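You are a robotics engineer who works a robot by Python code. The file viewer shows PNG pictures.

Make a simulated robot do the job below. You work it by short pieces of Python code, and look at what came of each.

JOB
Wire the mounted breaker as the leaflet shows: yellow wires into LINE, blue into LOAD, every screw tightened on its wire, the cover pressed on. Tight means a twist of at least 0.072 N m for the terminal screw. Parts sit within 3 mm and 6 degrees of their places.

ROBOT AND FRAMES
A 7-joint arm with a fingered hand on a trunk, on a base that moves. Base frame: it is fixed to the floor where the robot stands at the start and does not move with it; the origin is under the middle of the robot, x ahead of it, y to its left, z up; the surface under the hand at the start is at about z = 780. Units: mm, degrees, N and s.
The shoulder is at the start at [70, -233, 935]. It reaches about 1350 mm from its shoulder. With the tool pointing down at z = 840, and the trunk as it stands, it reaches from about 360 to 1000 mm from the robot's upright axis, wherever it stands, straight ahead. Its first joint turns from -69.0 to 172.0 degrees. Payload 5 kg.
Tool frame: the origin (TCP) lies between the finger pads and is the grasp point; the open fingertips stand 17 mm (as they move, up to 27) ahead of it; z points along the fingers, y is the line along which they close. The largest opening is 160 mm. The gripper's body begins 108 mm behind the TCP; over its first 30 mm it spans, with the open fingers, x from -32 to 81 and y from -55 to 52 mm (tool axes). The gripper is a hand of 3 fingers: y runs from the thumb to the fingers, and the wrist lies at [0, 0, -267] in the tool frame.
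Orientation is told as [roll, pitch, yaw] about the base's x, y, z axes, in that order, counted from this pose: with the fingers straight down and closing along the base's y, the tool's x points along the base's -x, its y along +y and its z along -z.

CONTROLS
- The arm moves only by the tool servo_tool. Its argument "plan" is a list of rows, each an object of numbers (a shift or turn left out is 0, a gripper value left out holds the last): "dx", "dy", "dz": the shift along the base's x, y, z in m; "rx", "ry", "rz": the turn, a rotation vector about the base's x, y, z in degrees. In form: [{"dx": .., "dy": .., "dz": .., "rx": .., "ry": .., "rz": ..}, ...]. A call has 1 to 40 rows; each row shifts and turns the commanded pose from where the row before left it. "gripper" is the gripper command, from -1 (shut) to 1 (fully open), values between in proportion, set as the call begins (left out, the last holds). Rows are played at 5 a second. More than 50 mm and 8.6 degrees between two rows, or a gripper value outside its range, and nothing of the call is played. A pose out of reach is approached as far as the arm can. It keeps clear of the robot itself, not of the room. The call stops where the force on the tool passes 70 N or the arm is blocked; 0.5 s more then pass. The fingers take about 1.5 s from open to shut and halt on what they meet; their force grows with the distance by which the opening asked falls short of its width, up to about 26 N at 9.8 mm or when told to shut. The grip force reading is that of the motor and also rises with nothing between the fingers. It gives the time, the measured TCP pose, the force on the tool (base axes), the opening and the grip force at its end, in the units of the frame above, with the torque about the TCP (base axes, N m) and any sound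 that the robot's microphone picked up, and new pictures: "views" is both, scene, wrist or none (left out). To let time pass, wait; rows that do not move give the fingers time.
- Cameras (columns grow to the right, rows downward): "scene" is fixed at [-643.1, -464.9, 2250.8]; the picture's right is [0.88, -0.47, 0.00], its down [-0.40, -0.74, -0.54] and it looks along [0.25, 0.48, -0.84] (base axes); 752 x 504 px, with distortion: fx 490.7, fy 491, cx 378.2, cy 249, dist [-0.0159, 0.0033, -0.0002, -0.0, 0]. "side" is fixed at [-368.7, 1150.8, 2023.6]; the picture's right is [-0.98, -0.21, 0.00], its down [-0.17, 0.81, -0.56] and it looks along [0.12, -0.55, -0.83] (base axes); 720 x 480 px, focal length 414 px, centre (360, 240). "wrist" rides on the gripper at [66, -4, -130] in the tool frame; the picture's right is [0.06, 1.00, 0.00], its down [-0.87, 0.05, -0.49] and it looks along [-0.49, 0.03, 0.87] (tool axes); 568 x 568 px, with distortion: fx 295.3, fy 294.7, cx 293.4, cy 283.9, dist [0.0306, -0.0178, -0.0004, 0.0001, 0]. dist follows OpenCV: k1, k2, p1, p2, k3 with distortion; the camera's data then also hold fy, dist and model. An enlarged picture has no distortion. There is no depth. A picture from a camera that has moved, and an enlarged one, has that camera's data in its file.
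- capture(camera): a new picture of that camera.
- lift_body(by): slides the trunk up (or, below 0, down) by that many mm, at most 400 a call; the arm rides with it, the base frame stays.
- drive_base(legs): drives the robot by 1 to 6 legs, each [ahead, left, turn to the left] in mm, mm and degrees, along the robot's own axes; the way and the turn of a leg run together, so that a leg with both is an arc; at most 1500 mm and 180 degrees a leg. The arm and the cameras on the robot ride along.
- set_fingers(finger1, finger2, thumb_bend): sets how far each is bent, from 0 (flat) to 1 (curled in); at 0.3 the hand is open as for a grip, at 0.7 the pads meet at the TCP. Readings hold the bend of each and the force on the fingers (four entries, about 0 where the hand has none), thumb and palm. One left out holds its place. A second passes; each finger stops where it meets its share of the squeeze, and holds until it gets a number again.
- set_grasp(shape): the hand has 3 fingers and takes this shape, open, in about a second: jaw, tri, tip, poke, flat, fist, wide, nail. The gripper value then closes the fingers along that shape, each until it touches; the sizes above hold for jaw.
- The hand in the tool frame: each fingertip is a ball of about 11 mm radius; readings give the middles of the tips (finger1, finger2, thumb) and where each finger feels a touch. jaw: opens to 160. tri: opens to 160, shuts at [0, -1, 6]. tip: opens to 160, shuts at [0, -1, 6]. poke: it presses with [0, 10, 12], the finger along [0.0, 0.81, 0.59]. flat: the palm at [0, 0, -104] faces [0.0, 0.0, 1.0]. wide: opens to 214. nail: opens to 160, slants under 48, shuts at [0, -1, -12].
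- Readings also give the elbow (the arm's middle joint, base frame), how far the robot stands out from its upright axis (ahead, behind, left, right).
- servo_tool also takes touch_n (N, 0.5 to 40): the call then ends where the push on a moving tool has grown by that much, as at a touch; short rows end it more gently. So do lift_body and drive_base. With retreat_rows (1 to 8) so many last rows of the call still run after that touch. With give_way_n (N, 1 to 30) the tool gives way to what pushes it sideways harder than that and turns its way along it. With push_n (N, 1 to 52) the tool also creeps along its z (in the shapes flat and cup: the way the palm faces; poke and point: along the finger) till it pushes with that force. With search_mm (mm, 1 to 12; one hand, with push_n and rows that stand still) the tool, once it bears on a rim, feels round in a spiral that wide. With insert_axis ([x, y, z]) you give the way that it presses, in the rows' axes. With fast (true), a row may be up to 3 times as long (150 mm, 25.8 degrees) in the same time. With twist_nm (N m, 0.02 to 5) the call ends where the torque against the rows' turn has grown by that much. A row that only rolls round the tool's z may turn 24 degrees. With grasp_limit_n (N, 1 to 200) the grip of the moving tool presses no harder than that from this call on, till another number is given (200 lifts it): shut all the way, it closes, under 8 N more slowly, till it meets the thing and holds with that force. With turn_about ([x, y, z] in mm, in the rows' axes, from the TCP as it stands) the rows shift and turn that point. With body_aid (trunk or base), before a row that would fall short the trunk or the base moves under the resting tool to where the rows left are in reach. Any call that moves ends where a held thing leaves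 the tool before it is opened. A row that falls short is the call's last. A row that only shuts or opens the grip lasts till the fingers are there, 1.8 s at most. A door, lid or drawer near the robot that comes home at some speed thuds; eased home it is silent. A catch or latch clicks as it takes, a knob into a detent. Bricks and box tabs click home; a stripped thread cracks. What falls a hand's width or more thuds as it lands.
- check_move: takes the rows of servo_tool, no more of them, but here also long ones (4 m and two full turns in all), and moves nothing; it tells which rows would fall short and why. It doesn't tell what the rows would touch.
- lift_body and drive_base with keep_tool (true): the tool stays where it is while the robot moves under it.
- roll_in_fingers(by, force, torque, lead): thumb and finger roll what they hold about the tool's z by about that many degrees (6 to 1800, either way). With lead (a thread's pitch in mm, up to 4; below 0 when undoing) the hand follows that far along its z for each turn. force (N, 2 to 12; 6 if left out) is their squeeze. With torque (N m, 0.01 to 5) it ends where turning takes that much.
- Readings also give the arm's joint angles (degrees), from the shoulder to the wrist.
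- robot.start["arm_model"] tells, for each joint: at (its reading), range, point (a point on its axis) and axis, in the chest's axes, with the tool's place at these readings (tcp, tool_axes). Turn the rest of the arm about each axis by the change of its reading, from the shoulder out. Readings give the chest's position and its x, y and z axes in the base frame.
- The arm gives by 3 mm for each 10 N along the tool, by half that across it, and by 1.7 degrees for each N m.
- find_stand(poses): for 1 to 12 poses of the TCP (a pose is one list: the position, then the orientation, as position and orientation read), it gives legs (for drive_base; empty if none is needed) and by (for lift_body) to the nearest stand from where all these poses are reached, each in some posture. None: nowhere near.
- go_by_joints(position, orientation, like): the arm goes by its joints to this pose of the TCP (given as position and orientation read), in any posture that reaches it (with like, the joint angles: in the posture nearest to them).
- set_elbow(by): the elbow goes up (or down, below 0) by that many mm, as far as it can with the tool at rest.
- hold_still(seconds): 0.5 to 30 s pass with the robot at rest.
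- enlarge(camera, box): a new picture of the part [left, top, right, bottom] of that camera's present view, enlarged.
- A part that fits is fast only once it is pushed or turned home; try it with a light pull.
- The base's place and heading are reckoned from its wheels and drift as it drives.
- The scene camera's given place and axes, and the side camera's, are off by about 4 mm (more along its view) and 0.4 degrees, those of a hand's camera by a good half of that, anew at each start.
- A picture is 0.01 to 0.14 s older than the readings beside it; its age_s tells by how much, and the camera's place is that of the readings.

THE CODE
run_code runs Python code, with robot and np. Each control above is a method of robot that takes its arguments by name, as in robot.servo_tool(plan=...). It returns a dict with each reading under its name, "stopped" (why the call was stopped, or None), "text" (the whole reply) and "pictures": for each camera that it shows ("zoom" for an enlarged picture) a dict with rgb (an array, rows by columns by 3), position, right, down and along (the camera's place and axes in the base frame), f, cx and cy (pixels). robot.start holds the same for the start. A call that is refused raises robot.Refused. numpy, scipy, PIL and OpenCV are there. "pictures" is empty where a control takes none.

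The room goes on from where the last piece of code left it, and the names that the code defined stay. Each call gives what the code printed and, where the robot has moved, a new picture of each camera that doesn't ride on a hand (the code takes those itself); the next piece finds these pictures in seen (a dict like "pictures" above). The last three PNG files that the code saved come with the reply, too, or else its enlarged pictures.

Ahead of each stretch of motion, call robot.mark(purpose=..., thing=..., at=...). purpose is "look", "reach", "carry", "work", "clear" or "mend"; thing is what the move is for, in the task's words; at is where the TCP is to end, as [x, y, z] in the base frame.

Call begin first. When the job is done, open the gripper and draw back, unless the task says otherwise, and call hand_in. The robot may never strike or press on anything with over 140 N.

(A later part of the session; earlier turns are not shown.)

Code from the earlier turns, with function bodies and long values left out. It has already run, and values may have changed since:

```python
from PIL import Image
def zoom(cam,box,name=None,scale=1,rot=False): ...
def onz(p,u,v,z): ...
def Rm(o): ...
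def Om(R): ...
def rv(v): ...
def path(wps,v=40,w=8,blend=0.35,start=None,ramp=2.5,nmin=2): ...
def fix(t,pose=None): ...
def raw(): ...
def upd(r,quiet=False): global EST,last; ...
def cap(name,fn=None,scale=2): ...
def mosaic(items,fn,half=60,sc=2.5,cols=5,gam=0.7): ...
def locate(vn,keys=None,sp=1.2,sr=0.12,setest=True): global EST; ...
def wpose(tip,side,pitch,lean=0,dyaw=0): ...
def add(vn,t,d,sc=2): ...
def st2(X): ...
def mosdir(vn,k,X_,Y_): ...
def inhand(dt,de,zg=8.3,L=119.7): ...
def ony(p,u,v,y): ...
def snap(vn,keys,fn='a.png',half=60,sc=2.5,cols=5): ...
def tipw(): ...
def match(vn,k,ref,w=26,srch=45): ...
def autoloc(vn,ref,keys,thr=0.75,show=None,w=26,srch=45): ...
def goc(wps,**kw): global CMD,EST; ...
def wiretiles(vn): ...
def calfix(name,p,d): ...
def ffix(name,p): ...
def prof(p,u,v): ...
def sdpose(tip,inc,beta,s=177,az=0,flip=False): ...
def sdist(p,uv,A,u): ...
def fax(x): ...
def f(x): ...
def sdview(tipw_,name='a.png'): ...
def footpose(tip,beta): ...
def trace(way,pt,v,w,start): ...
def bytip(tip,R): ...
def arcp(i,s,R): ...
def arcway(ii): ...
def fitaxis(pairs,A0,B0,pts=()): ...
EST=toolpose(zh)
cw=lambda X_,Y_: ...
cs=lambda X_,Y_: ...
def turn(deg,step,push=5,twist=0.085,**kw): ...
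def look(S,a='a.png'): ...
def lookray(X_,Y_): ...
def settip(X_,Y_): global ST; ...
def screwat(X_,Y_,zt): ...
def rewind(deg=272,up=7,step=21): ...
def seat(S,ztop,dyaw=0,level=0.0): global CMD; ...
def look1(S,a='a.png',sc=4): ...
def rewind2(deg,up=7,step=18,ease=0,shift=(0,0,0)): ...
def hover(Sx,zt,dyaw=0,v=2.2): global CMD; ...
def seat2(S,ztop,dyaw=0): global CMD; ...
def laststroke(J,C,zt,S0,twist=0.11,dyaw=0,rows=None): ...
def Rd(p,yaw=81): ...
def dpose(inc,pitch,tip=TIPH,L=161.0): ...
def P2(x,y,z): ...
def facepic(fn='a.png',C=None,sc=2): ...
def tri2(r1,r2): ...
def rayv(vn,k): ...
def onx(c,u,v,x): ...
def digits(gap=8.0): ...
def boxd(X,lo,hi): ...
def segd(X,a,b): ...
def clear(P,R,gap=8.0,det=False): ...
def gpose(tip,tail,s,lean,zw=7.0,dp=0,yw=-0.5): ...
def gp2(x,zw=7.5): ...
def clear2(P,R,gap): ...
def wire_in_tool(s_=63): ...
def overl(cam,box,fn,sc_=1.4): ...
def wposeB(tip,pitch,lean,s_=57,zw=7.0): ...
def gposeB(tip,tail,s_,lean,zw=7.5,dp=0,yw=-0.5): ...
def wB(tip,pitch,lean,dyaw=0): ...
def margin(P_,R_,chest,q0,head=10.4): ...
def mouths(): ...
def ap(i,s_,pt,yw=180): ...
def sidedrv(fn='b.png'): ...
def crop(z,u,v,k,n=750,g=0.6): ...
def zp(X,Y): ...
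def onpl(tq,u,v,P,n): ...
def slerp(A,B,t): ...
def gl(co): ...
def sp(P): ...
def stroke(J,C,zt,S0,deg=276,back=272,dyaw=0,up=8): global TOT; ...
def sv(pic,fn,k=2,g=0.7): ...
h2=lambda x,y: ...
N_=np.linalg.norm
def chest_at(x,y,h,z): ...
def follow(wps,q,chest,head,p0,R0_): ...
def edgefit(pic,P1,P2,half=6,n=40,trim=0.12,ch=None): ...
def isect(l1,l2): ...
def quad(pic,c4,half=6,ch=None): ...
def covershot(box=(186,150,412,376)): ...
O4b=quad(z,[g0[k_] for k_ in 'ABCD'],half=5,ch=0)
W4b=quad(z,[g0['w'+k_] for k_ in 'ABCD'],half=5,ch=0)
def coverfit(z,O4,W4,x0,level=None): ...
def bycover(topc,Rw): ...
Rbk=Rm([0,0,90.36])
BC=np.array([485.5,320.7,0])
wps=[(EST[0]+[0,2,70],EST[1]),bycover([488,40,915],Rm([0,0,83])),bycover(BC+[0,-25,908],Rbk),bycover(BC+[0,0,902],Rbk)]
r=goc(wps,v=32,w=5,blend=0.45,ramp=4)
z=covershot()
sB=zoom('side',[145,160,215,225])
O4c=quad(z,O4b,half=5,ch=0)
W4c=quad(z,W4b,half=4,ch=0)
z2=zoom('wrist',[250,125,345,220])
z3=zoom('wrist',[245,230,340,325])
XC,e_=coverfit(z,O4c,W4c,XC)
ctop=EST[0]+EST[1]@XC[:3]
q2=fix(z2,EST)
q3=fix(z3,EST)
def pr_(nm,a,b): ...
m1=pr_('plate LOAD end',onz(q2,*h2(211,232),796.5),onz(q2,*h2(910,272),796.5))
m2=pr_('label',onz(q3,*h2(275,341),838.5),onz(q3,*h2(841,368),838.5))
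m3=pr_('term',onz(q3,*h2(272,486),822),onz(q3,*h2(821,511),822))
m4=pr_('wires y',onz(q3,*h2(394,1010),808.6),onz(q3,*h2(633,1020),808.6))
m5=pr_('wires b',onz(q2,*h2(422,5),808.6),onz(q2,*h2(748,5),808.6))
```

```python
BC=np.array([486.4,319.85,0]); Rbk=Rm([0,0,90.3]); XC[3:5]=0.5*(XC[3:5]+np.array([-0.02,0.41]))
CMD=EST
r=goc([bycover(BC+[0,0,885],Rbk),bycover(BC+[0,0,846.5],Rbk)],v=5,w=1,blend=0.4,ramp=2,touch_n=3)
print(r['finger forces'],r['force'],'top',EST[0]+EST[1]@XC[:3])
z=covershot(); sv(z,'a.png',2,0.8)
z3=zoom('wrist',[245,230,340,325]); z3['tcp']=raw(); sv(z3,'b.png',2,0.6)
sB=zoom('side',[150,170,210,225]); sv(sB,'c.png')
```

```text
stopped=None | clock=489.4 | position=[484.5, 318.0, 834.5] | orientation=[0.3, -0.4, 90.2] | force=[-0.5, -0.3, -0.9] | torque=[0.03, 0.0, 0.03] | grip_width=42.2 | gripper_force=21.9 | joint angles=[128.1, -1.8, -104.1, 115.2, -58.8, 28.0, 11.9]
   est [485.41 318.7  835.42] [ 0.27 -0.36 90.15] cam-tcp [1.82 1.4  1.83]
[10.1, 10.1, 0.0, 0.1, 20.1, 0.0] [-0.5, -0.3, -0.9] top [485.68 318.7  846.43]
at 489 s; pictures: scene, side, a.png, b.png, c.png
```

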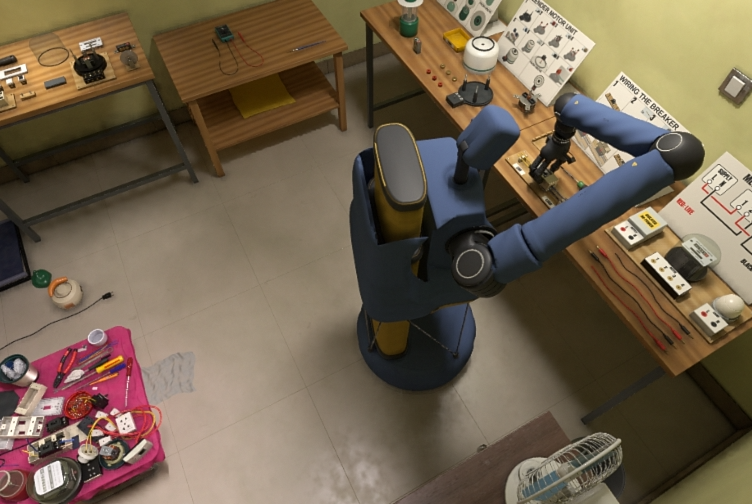

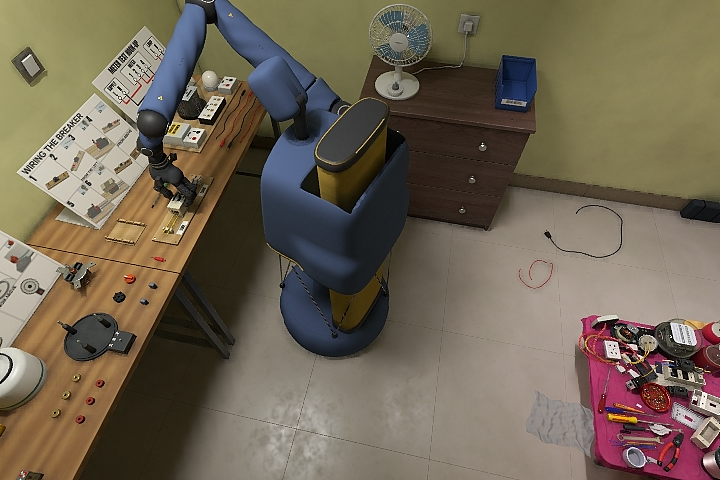

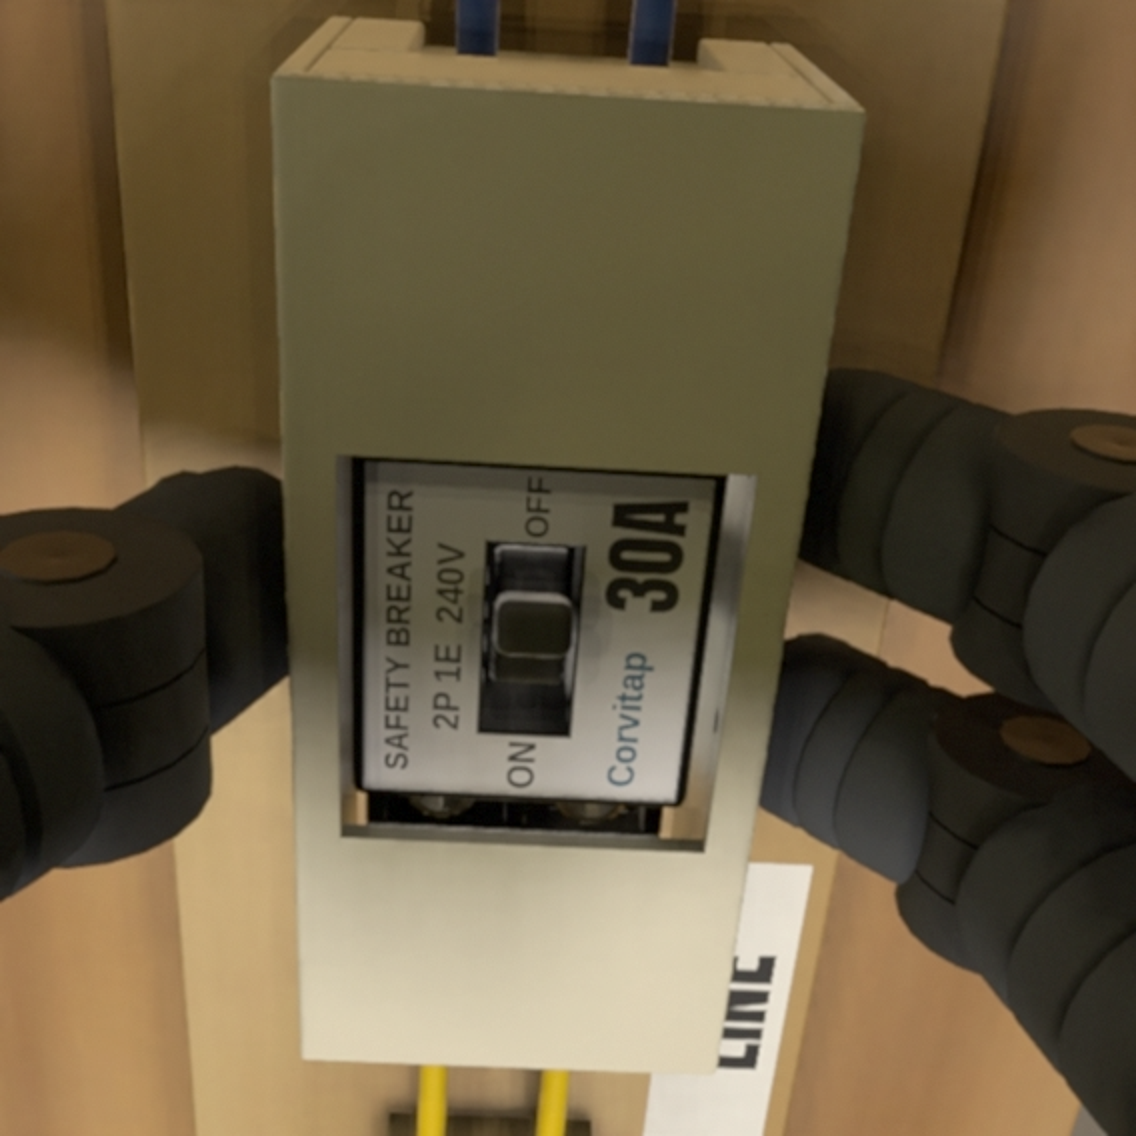

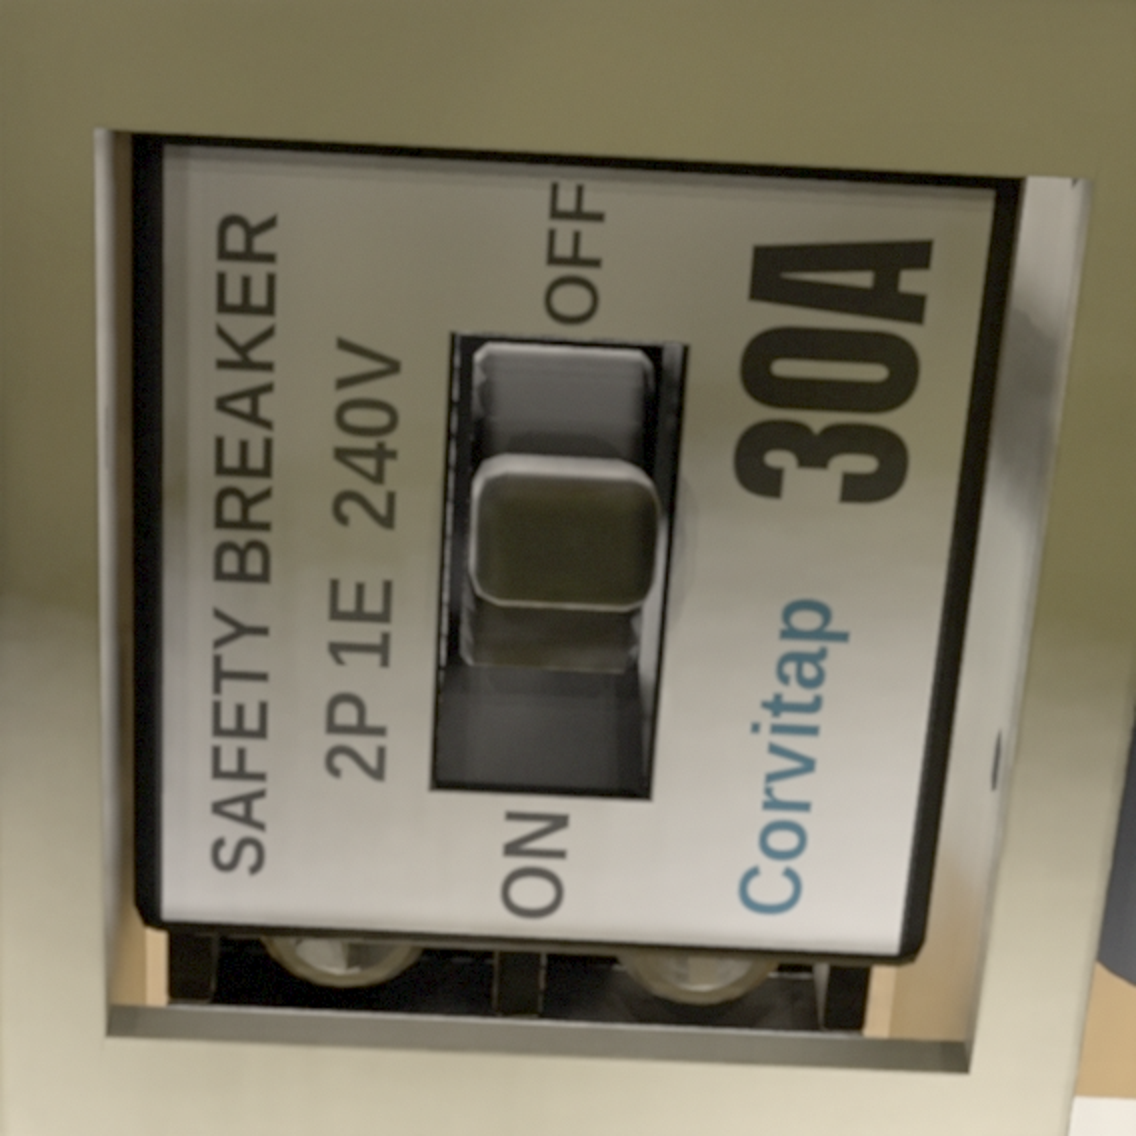

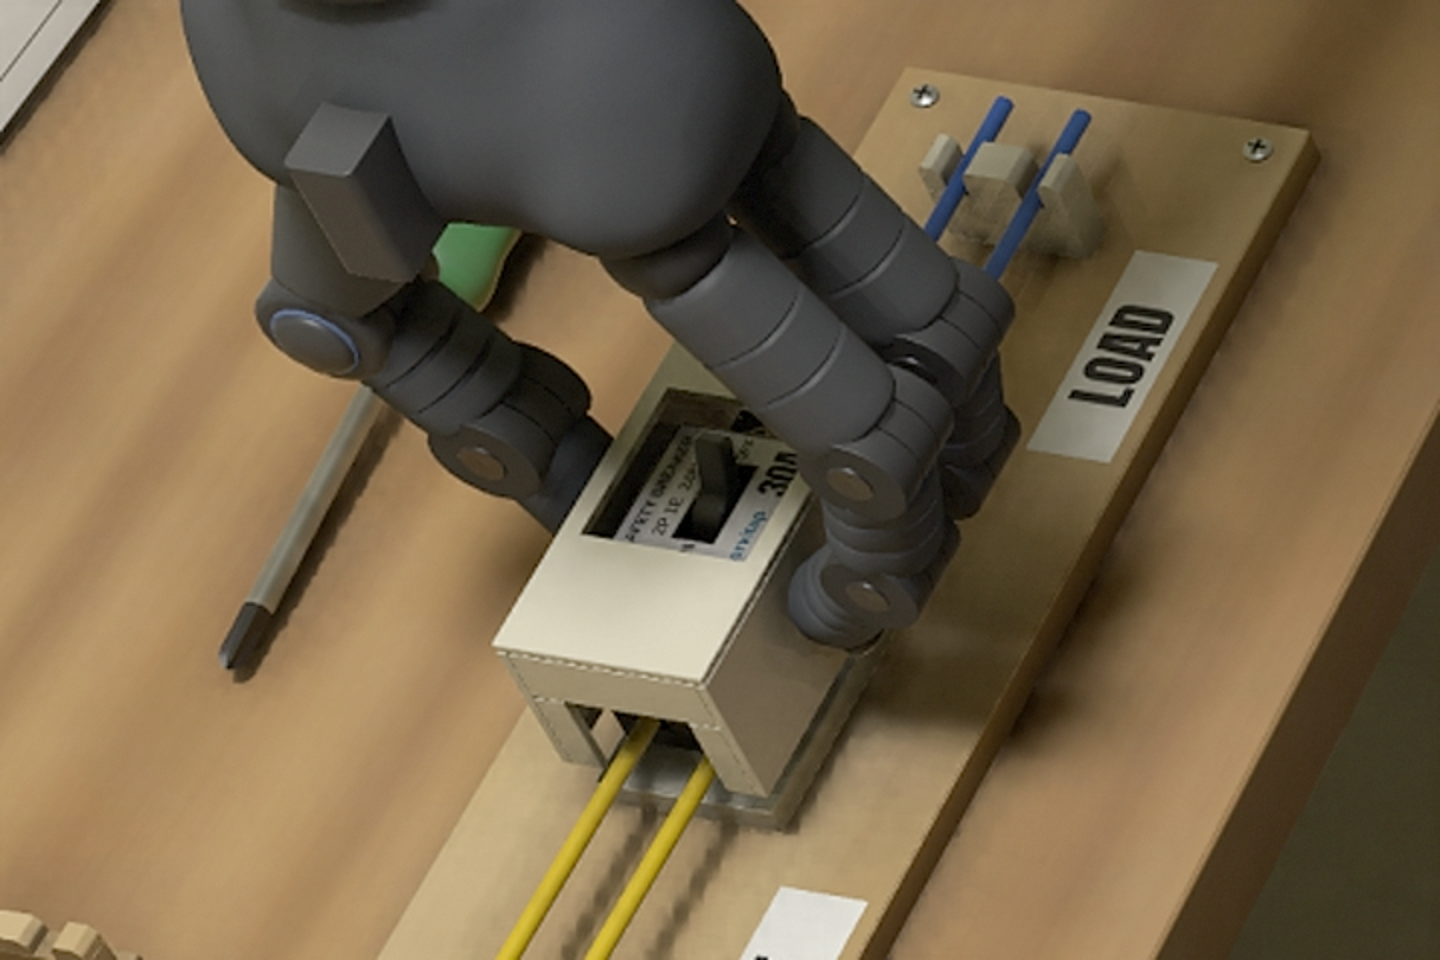

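```python
q3=fix(z3,EST)
L4=quad(z3,[h2(*a_) for a_ in ((163,145),(995,189),(897,953),(161,919))],half=3); print(L4*2+.5)
Wz=[h2(*a_) for a_ in ((95,128),(1092,178),(969,1073),(106,1037))]
ctop=EST[0]+EST[1]@XC[:3]
for zl in (837.5,838.5,839.5):
    L3=np.array([onz(q3,*a_,zl) for a_ in L4]); la=L3[2]+L3[3]-L3[0]-L3[1]; lb=L3[0]+L3[3]-L3[1]-L3[2]
    print(zl,L3.mean(0),[round(float(N_(L3[i]-L3[(i+1)%4])),2) for i in range(4)],np.degrees(np.arctan2(la[1],la[0])),np.degrees(np.arctan2(lb[1],lb[0])))
W3=np.array([onz(q3,*a_,ctop[2]) for a_ in Wz]); la=W3[2]+W3[3]-W3[0]-W3[1]; lb=W3[0]+W3[3]-W3[1]-W3[2]
print('window',W3.mean(0),[round(float(N_(W3[i]-W3[(i+1)%4])),2) for i in range(4)],np.degrees(np.arctan2(la[1],la[0])),np.degrees(np.arctan2(lb[1],lb[0])),ctop,Om(EST[1]@rv(XC[3:])))
Image.new('RGB',(8,8)).save('a.png')
```

```text
[[163.51 144.11]
 [994.99 189.56]
 [897.19 953.88]
 [162.07 919.06]]
837.5 [486.06 320.9  837.5 ] [33.37, 37.43, 33.38, 37.44] 90.26077574681261 0.3136798860834162
838.5 [486.09 320.35 838.5 ] [33.11, 37.15, 33.13, 37.16] 90.2607757468126 0.3136798860832955
839.5 [486.12 319.8  839.5 ] [32.86, 36.87, 32.88, 36.88] 90.26077574681268 0.3136798860833715
window [485.71 318.78 846.43] [37.22, 41.64, 37.29, 41.68] 90.49223494085291 0.6178095730931681 [485.68 318.7  846.43] [ 0.04  0.   90.43]
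at 489 s; pictures: a.png
```

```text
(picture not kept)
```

```python
CMD=EST; Rn=rv([0,0,-0.2])@EST[1]; P0=EST[0]+[0.4,1.3,0]
r=goc([(P0+[0,0,-1.5],Rn),(P0+[0,0,-18],Rn)],v=1.8,w=1,blend=0.3,ramp=1.5,touch_n=4)
print(r['finger forces'],r['force'],r['torque'],'top',EST[0]+EST[1]@XC[:3]); print([l for l in r['text'].split('\n') if 'sound' in l or 'heard' in l])
z3=zoom('wrist',[245,230,340,325]); z3['tcp']=raw(); sv(z3,'b.png',2,0.6)
sB=zoom('side',[155,180,200,225]); sv(sB,'c.png')
```

```text
stopped=None | clock=492.0 | position=[485.1, 320.6, 819.9] | orientation=[0.3, -0.4, 90.2] | force=[0.4, 1.2, 1.6] | torque=[-0.04, 0.04, -0.05] | grip_width=42.2 | gripper_force=22.2 | joint angles=[126.9, -2.4, -104.7, 115.3, -58.6, 26.5, 12.2]
   est [485.33 321.06 819.83] [ 0.4  -0.37 90.12] cam-tcp [ 0.46  0.92 -0.14]
[10.3, 10.1, 0.0, 0.1, 20.6, 0.0] [0.4, 1.2, 1.6] [-0.04, 0.04, -0.05] top [485.62 321.06 830.84]
[]
at 492 s; pictures: scene, side, b.png, c.png
```

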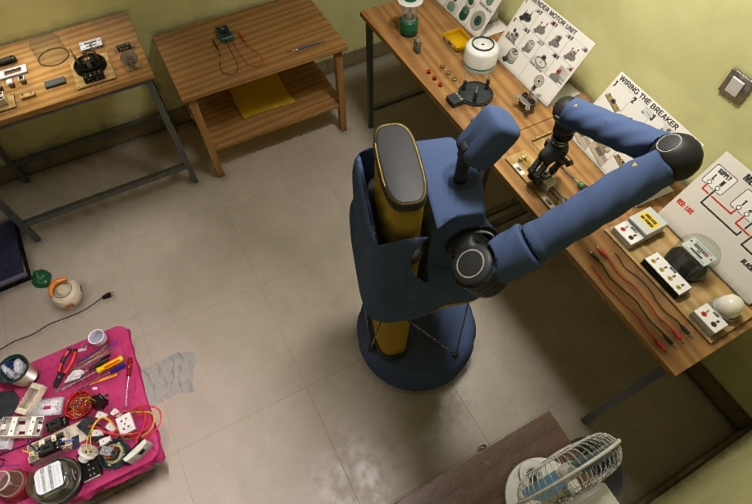

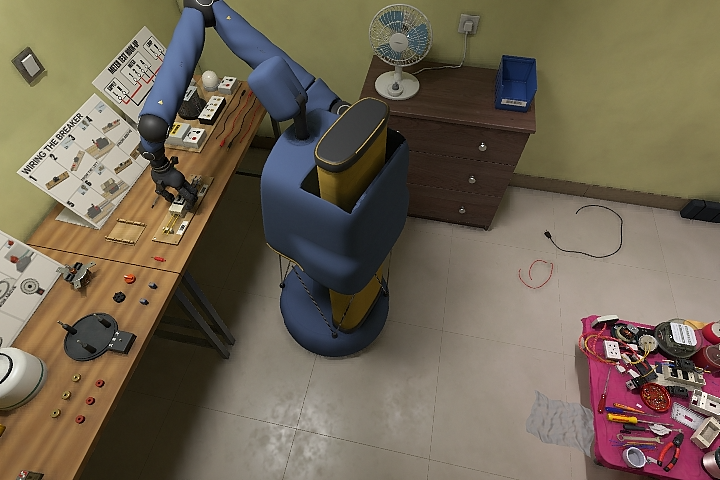

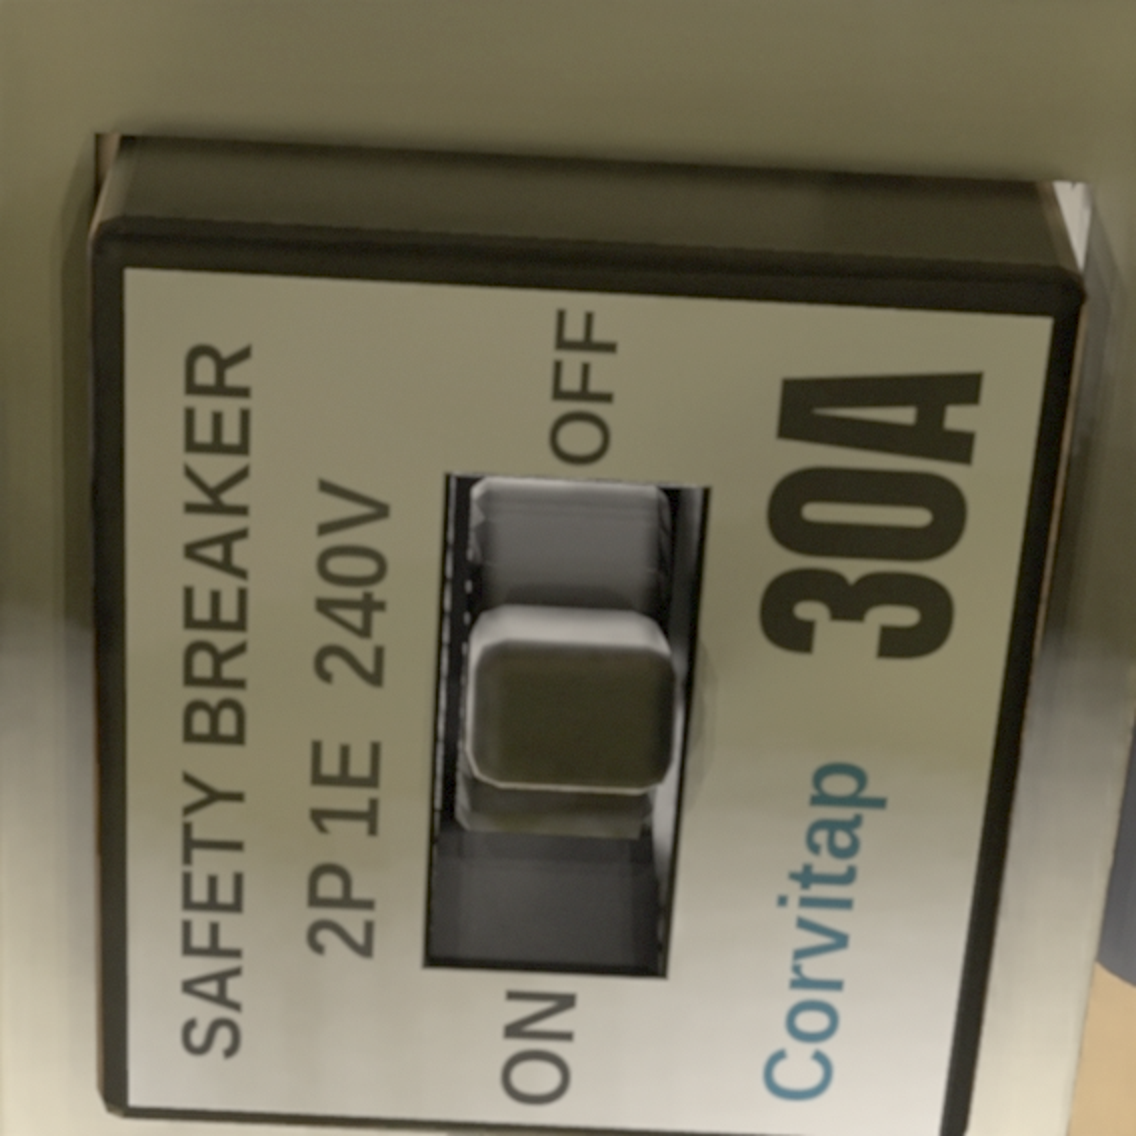

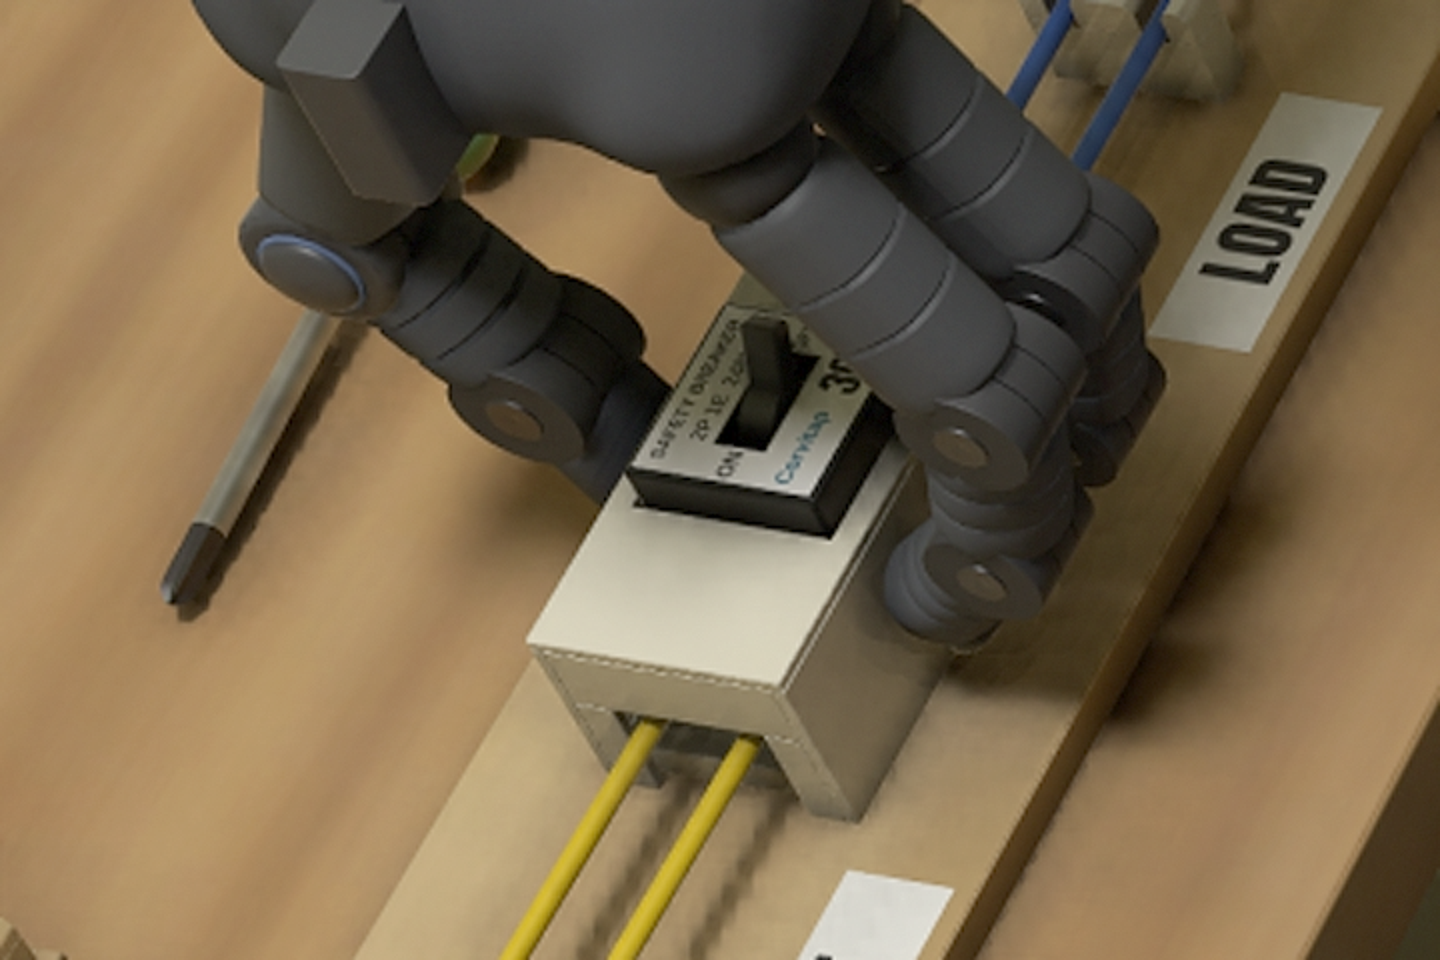

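```python
robot.mark(purpose='work',thing='cover pressed on',at=[float(v) for v in EST[0]-[0,0,2]])
r=robot.servo_tool(plan=[{}]*7,push_n=20,grasp_limit_n=26); upd(r); print(r['text'])
print('top',EST[0]+EST[1]@XC[:3])
z3=zoom('wrist',[245,235,340,330]); z3['tcp']=raw(); sv(z3,'b.png',2,0.6)
sB=zoom('side',[155,180,200,225]); sv(sB,'c.png')
```

```text
stopped=None | clock=493.7 | position=[487.2, 319.4, 818.4] | orientation=[0.3, -0.5, 90.1] | force=[-1.9, -2.8, 17.7] | torque=[0.0, 0.11, -0.04] | grip_width=43.2 | gripper_force=25.7 | joint angles=[126.7, -2.5, -104.8, 115.1, -58.7, 26.4, 12.0]
   est [486.45 320.15 818.4 ] [ 0.41 -0.4  90.15] cam-tcp [-1.51  1.5  -0.  ]
clock: 493.7
position: [487.2, 319.4, 818.4]
orientation: [0.3, -0.5, 90.1]
force: [-1.9, -2.8, 17.7]
mean force: [-0.46, -2.49, 16.75]
torque: [0.0, 0.11, -0.04]
grip_width: 43.2
gripper_force: 25.7
shape: jaw
bend: [0.6, 0.6, 0.59]
finger forces: [15.1, 14.6, 0.1, 0.1, 27.3, 0.0]
fingertips: [[14.6, 31.4, 6.1], [-14.6, 32.5, 6.4], [-0.2, -30.6, 3.8]]
touch: [[14.5, 23.7, 6.0], [-14.3, 23.6, 6.2], [0.3, -24.1, 3.4]]
joint angles: [126.7, -2.5, -104.8, 115.1, -58.7, 26.4, 12.0]
elbow: [391.1, -70.4, 1349.7]
joints allow a turn about the tool's z of: [160.0, -190.0]
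trunk travel left (down, up): [-413.0, 527.0]
robot x, y, heading: [-54.1, 256.8, -18.1]
stands out: [622.0, 280.0, 285.0, 307.0]
chest position: [-49.6, 253.2, 1022.5]
chest axes: [[0.9508, -0.3099, -0.003], [0.3099, 0.9508, 0.0015], [0.0024, -0.0023, 1.0]]
heard: snap
top [486.74 320.14 829.41]
at 494 s; pictures: scene, side, b.png, c.png
```

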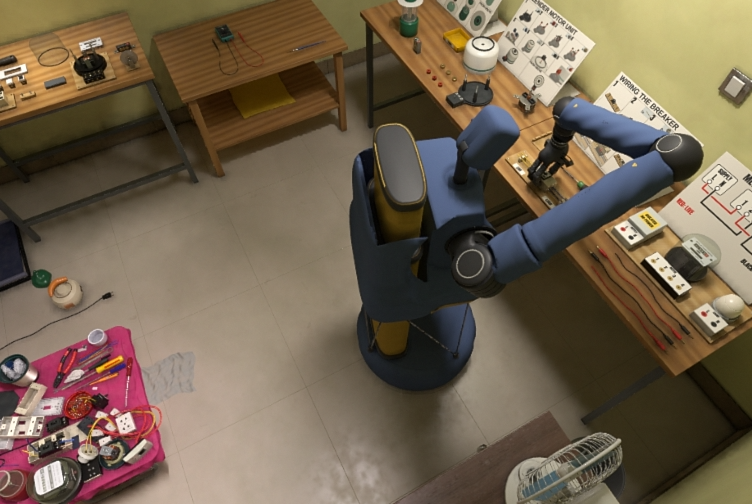

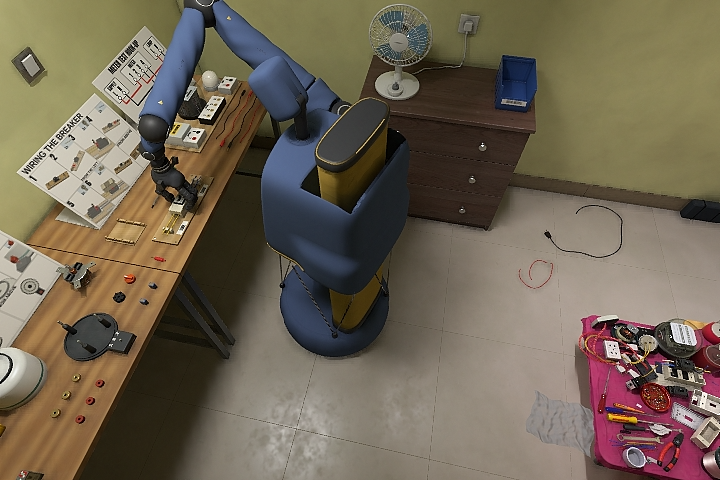

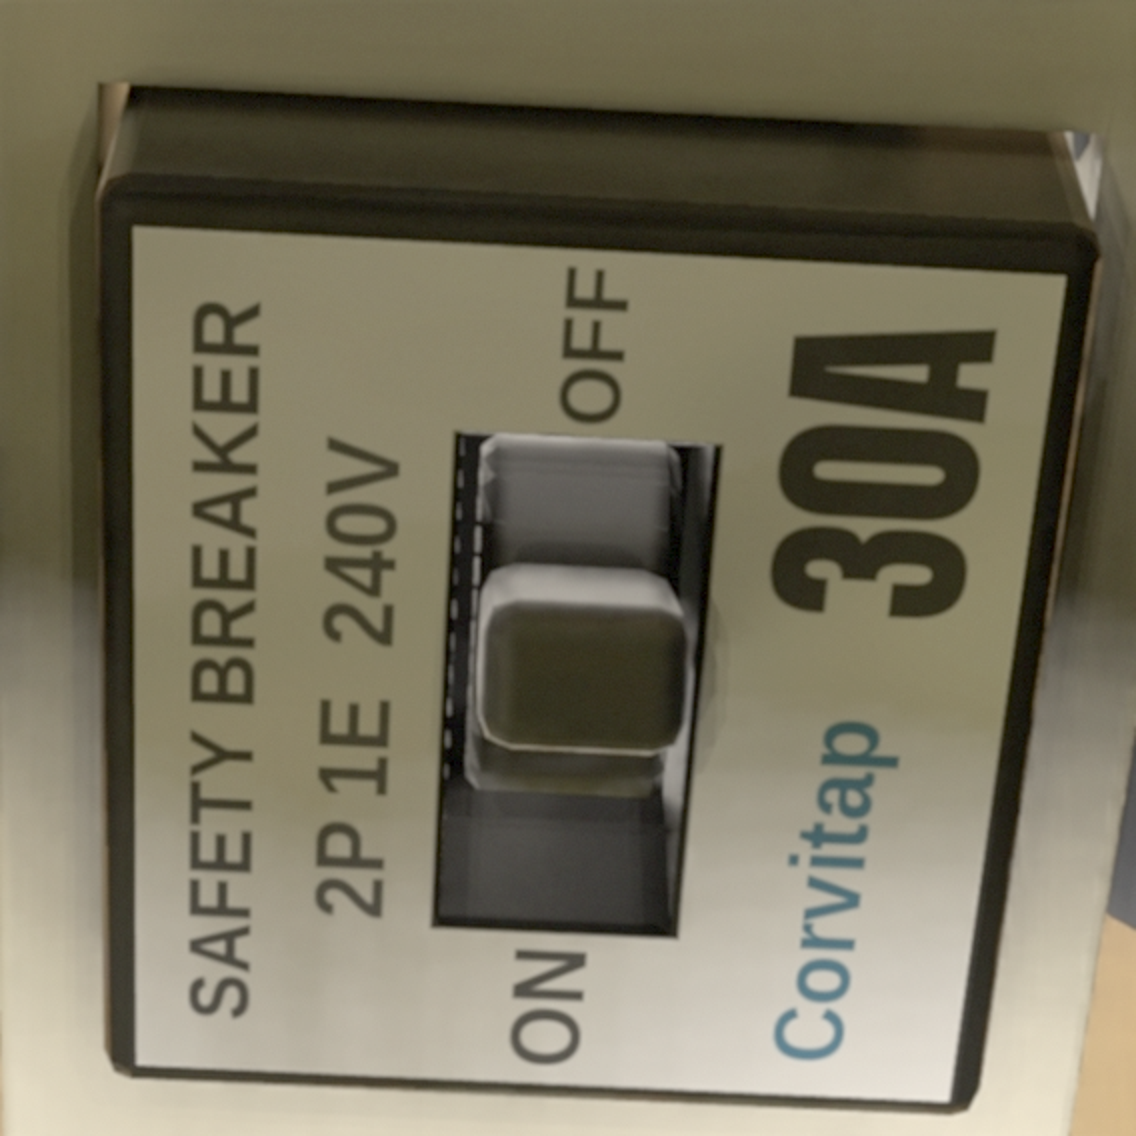

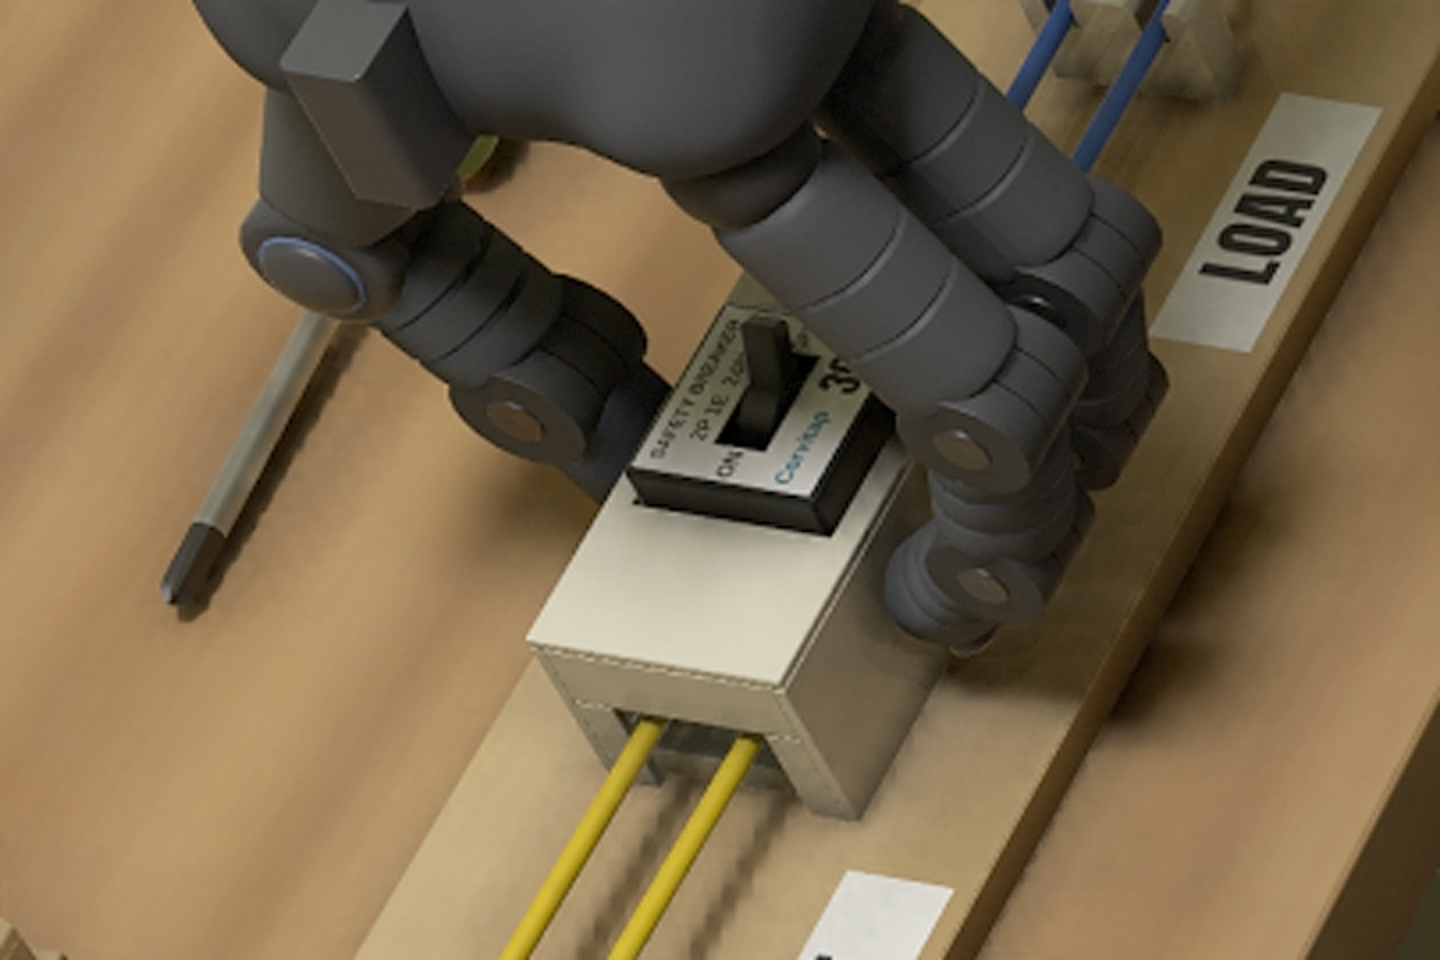

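```python
r=robot.servo_tool(plan=[dict(dz=0.002),dict(dz=0.002),dict(dz=0.002),dict(dz=0.001),{},{}]); upd(r)
print(r.get('mean force'),[l for l in r['text'].split('\n') if 'heard' in l],'top',EST[0]+EST[1]@XC[:3])
sB2=zoom('side',[155,180,200,225]); 
d_=np.abs(np.asarray(sB2['rgb']).astype(float)-np.asarray(sB['rgb']))
Image.fromarray(np.hstack([np.asarray(sB2['rgb']).astype(np.uint8),np.clip(d_*4,0,255).astype(np.uint8)])).save('c.png')
```

```text
stopped=None | clock=495.0 | position=[486.4, 320.7, 818.8] | orientation=[0.3, -0.5, 90.1] | force=[0.8, -2.0, 2.7] | torque=[-0.02, 0.01, 0.06] | grip_width=43.2 | gripper_force=26.5 | joint angles=[126.8, -2.4, -104.6, 115.2, -58.8, 26.4, 12.1]
   est [486.28 320.86 819.45] [ 0.38 -0.41 90.07] cam-tcp [-0.24  0.32  1.3 ]
[1.77, -1.51, 2.34] [] top [486.57 320.85 830.46]
at 495 s; pictures: scene, side, c.png
```

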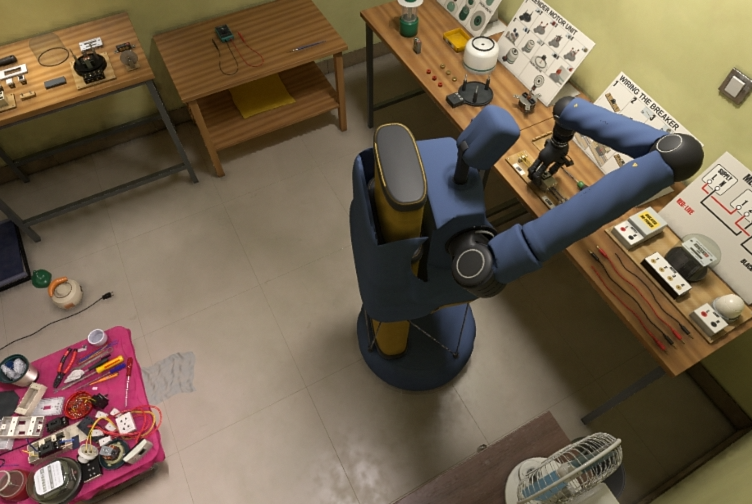

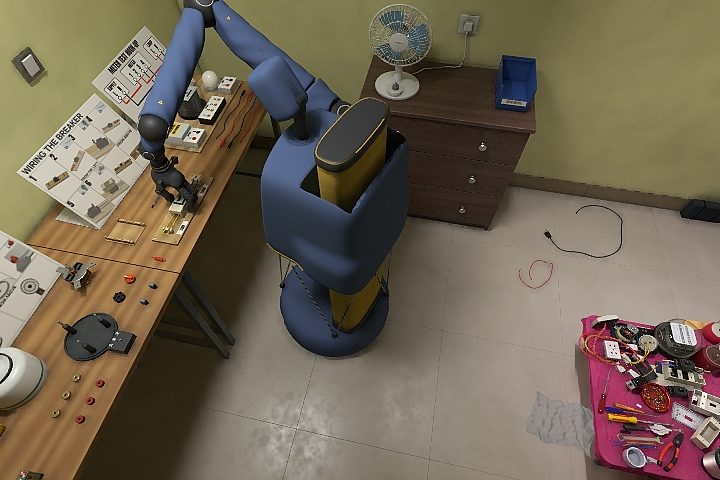

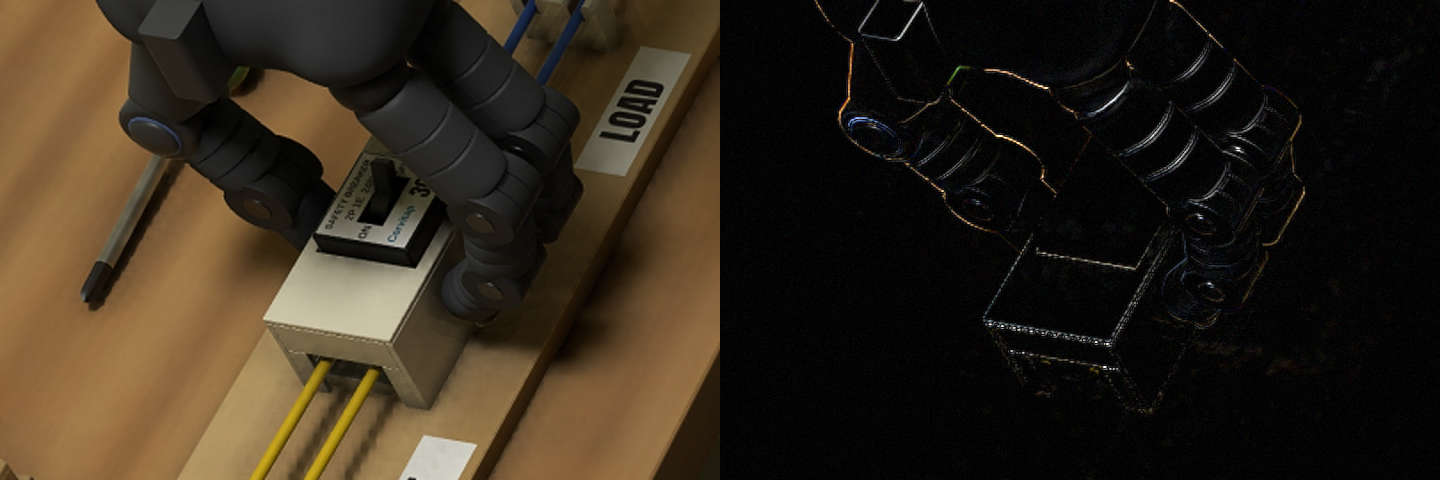

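```python
r=robot.servo_tool(plan=[dict(dz=0.0013),dict(dz=0.0012),{},{}]); upd(r)
print(r.get('mean force'),[l for l in r['text'].split('\n') if 'heard' in l],'top',EST[0]+EST[1]@XC[:3])
sB3=zoom('side',[155,180,200,225]); 
d_=np.abs(np.asarray(sB3['rgb']).astype(float)-np.asarray(sB2['rgb']))
Image.fromarray(np.hstack([np.asarray(sB3['rgb']).astype(np.uint8),np.clip(d_*4,0,255).astype(np.uint8)])).save('c.png')
```

```text
stopped=None | clock=495.9 | position=[486.4, 320.8, 819.1] | orientation=[0.3, -0.3, 90.0] | force=[2.9, -2.9, -3.6] | torque=[0.0, 0.02, 0.03] | grip_width=42.9 | gripper_force=26.1 | joint angles=[126.8, -2.4, -104.6, 115.3, -58.9, 26.5, 12.1]
   est [486.27 320.93 819.79] [ 0.39 -0.38 90.07] cam-tcp [-0.26  0.26  1.37]
[2.48, -2.4, -3.29] [] top [486.56 320.93 830.8 ]
at 496 s; pictures: scene, side, c.png
```

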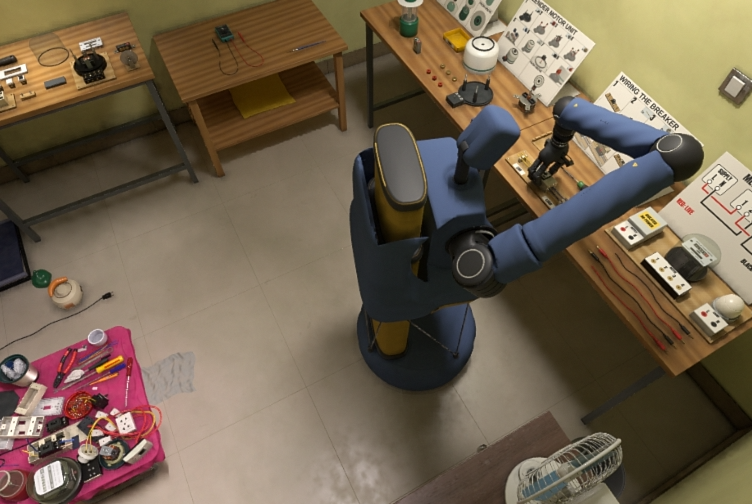

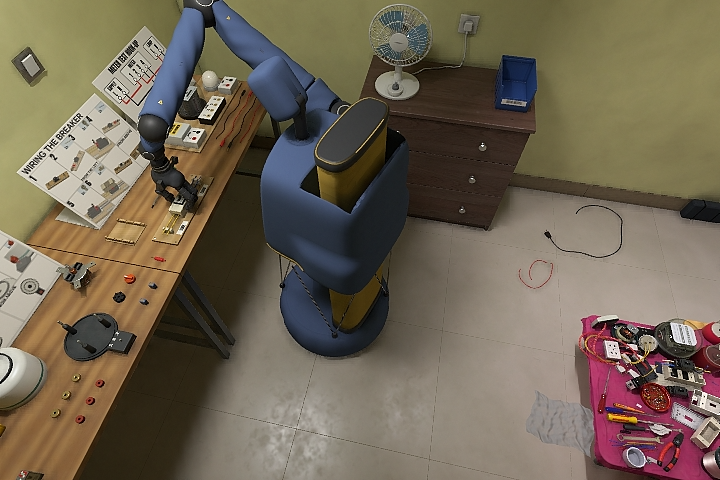

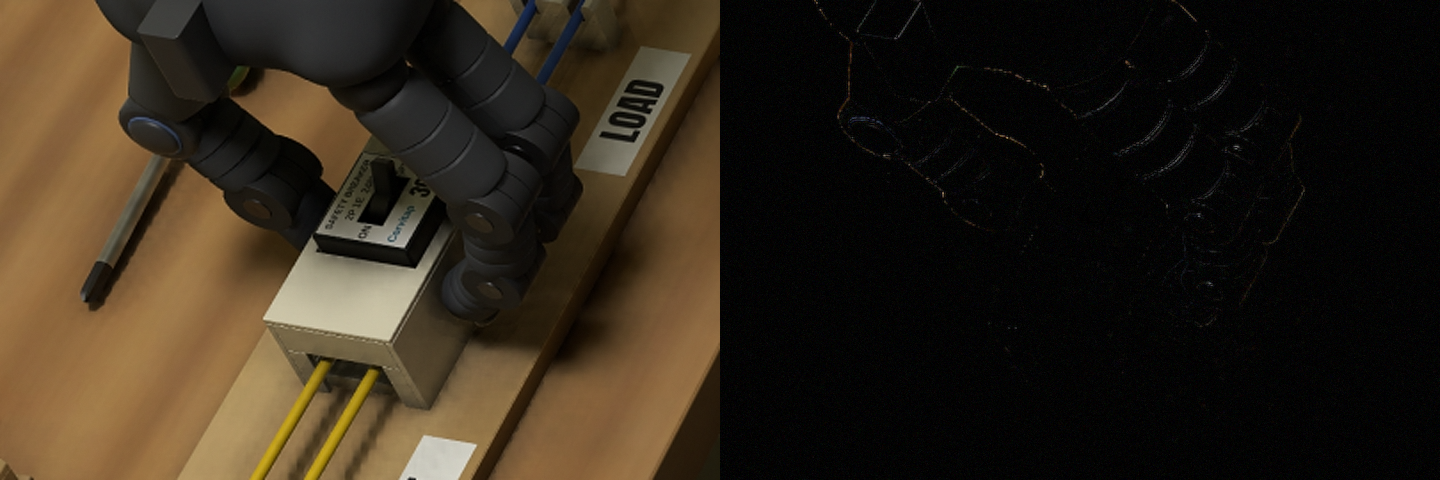

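```python
tgt=EST[0]+[-10,-15,175]
robot.mark(purpose='clear',thing='cover',at=[float(v) for v in tgt])
rows=[{},{},{}]+path([(EST[0]+[0,0,90],EST[1]),(tgt,EST[1])],v=28,w=5,blend=0.45,start=EST,ramp=3)
r=robot.servo_tool(plan=rows,gripper=0.5); upd(r); print([l for l in r['text'].split('\n') if 'heard' in l])
p=cap('end','a.png',2)
sv(zoom('side',[135,160,225,255]),'b.png'); sv(zoom('scene',[495,130,615,230]),'c.png')
```

```text
stopped=None | clock=501.2 | position=[475.3, 304.1, 994.8] | orientation=[0.3, -0.5, 90.2] | force=[0.1, -0.5, 0.2] | torque=[0.01, 0.02, 0.0] | grip_width=119.6 | gripper_force=0.0 | joint angles=[138.2, 3.3, -97.6, 111.2, -64.5, 42.7, 6.4]
   est [475.15 305.25 995.65] [ 0.38 -0.4  90.04] cam-tcp [-0.3   2.3   1.69]
[]
at 501 s; pictures: scene, side, a.png, b.png, c.png
```

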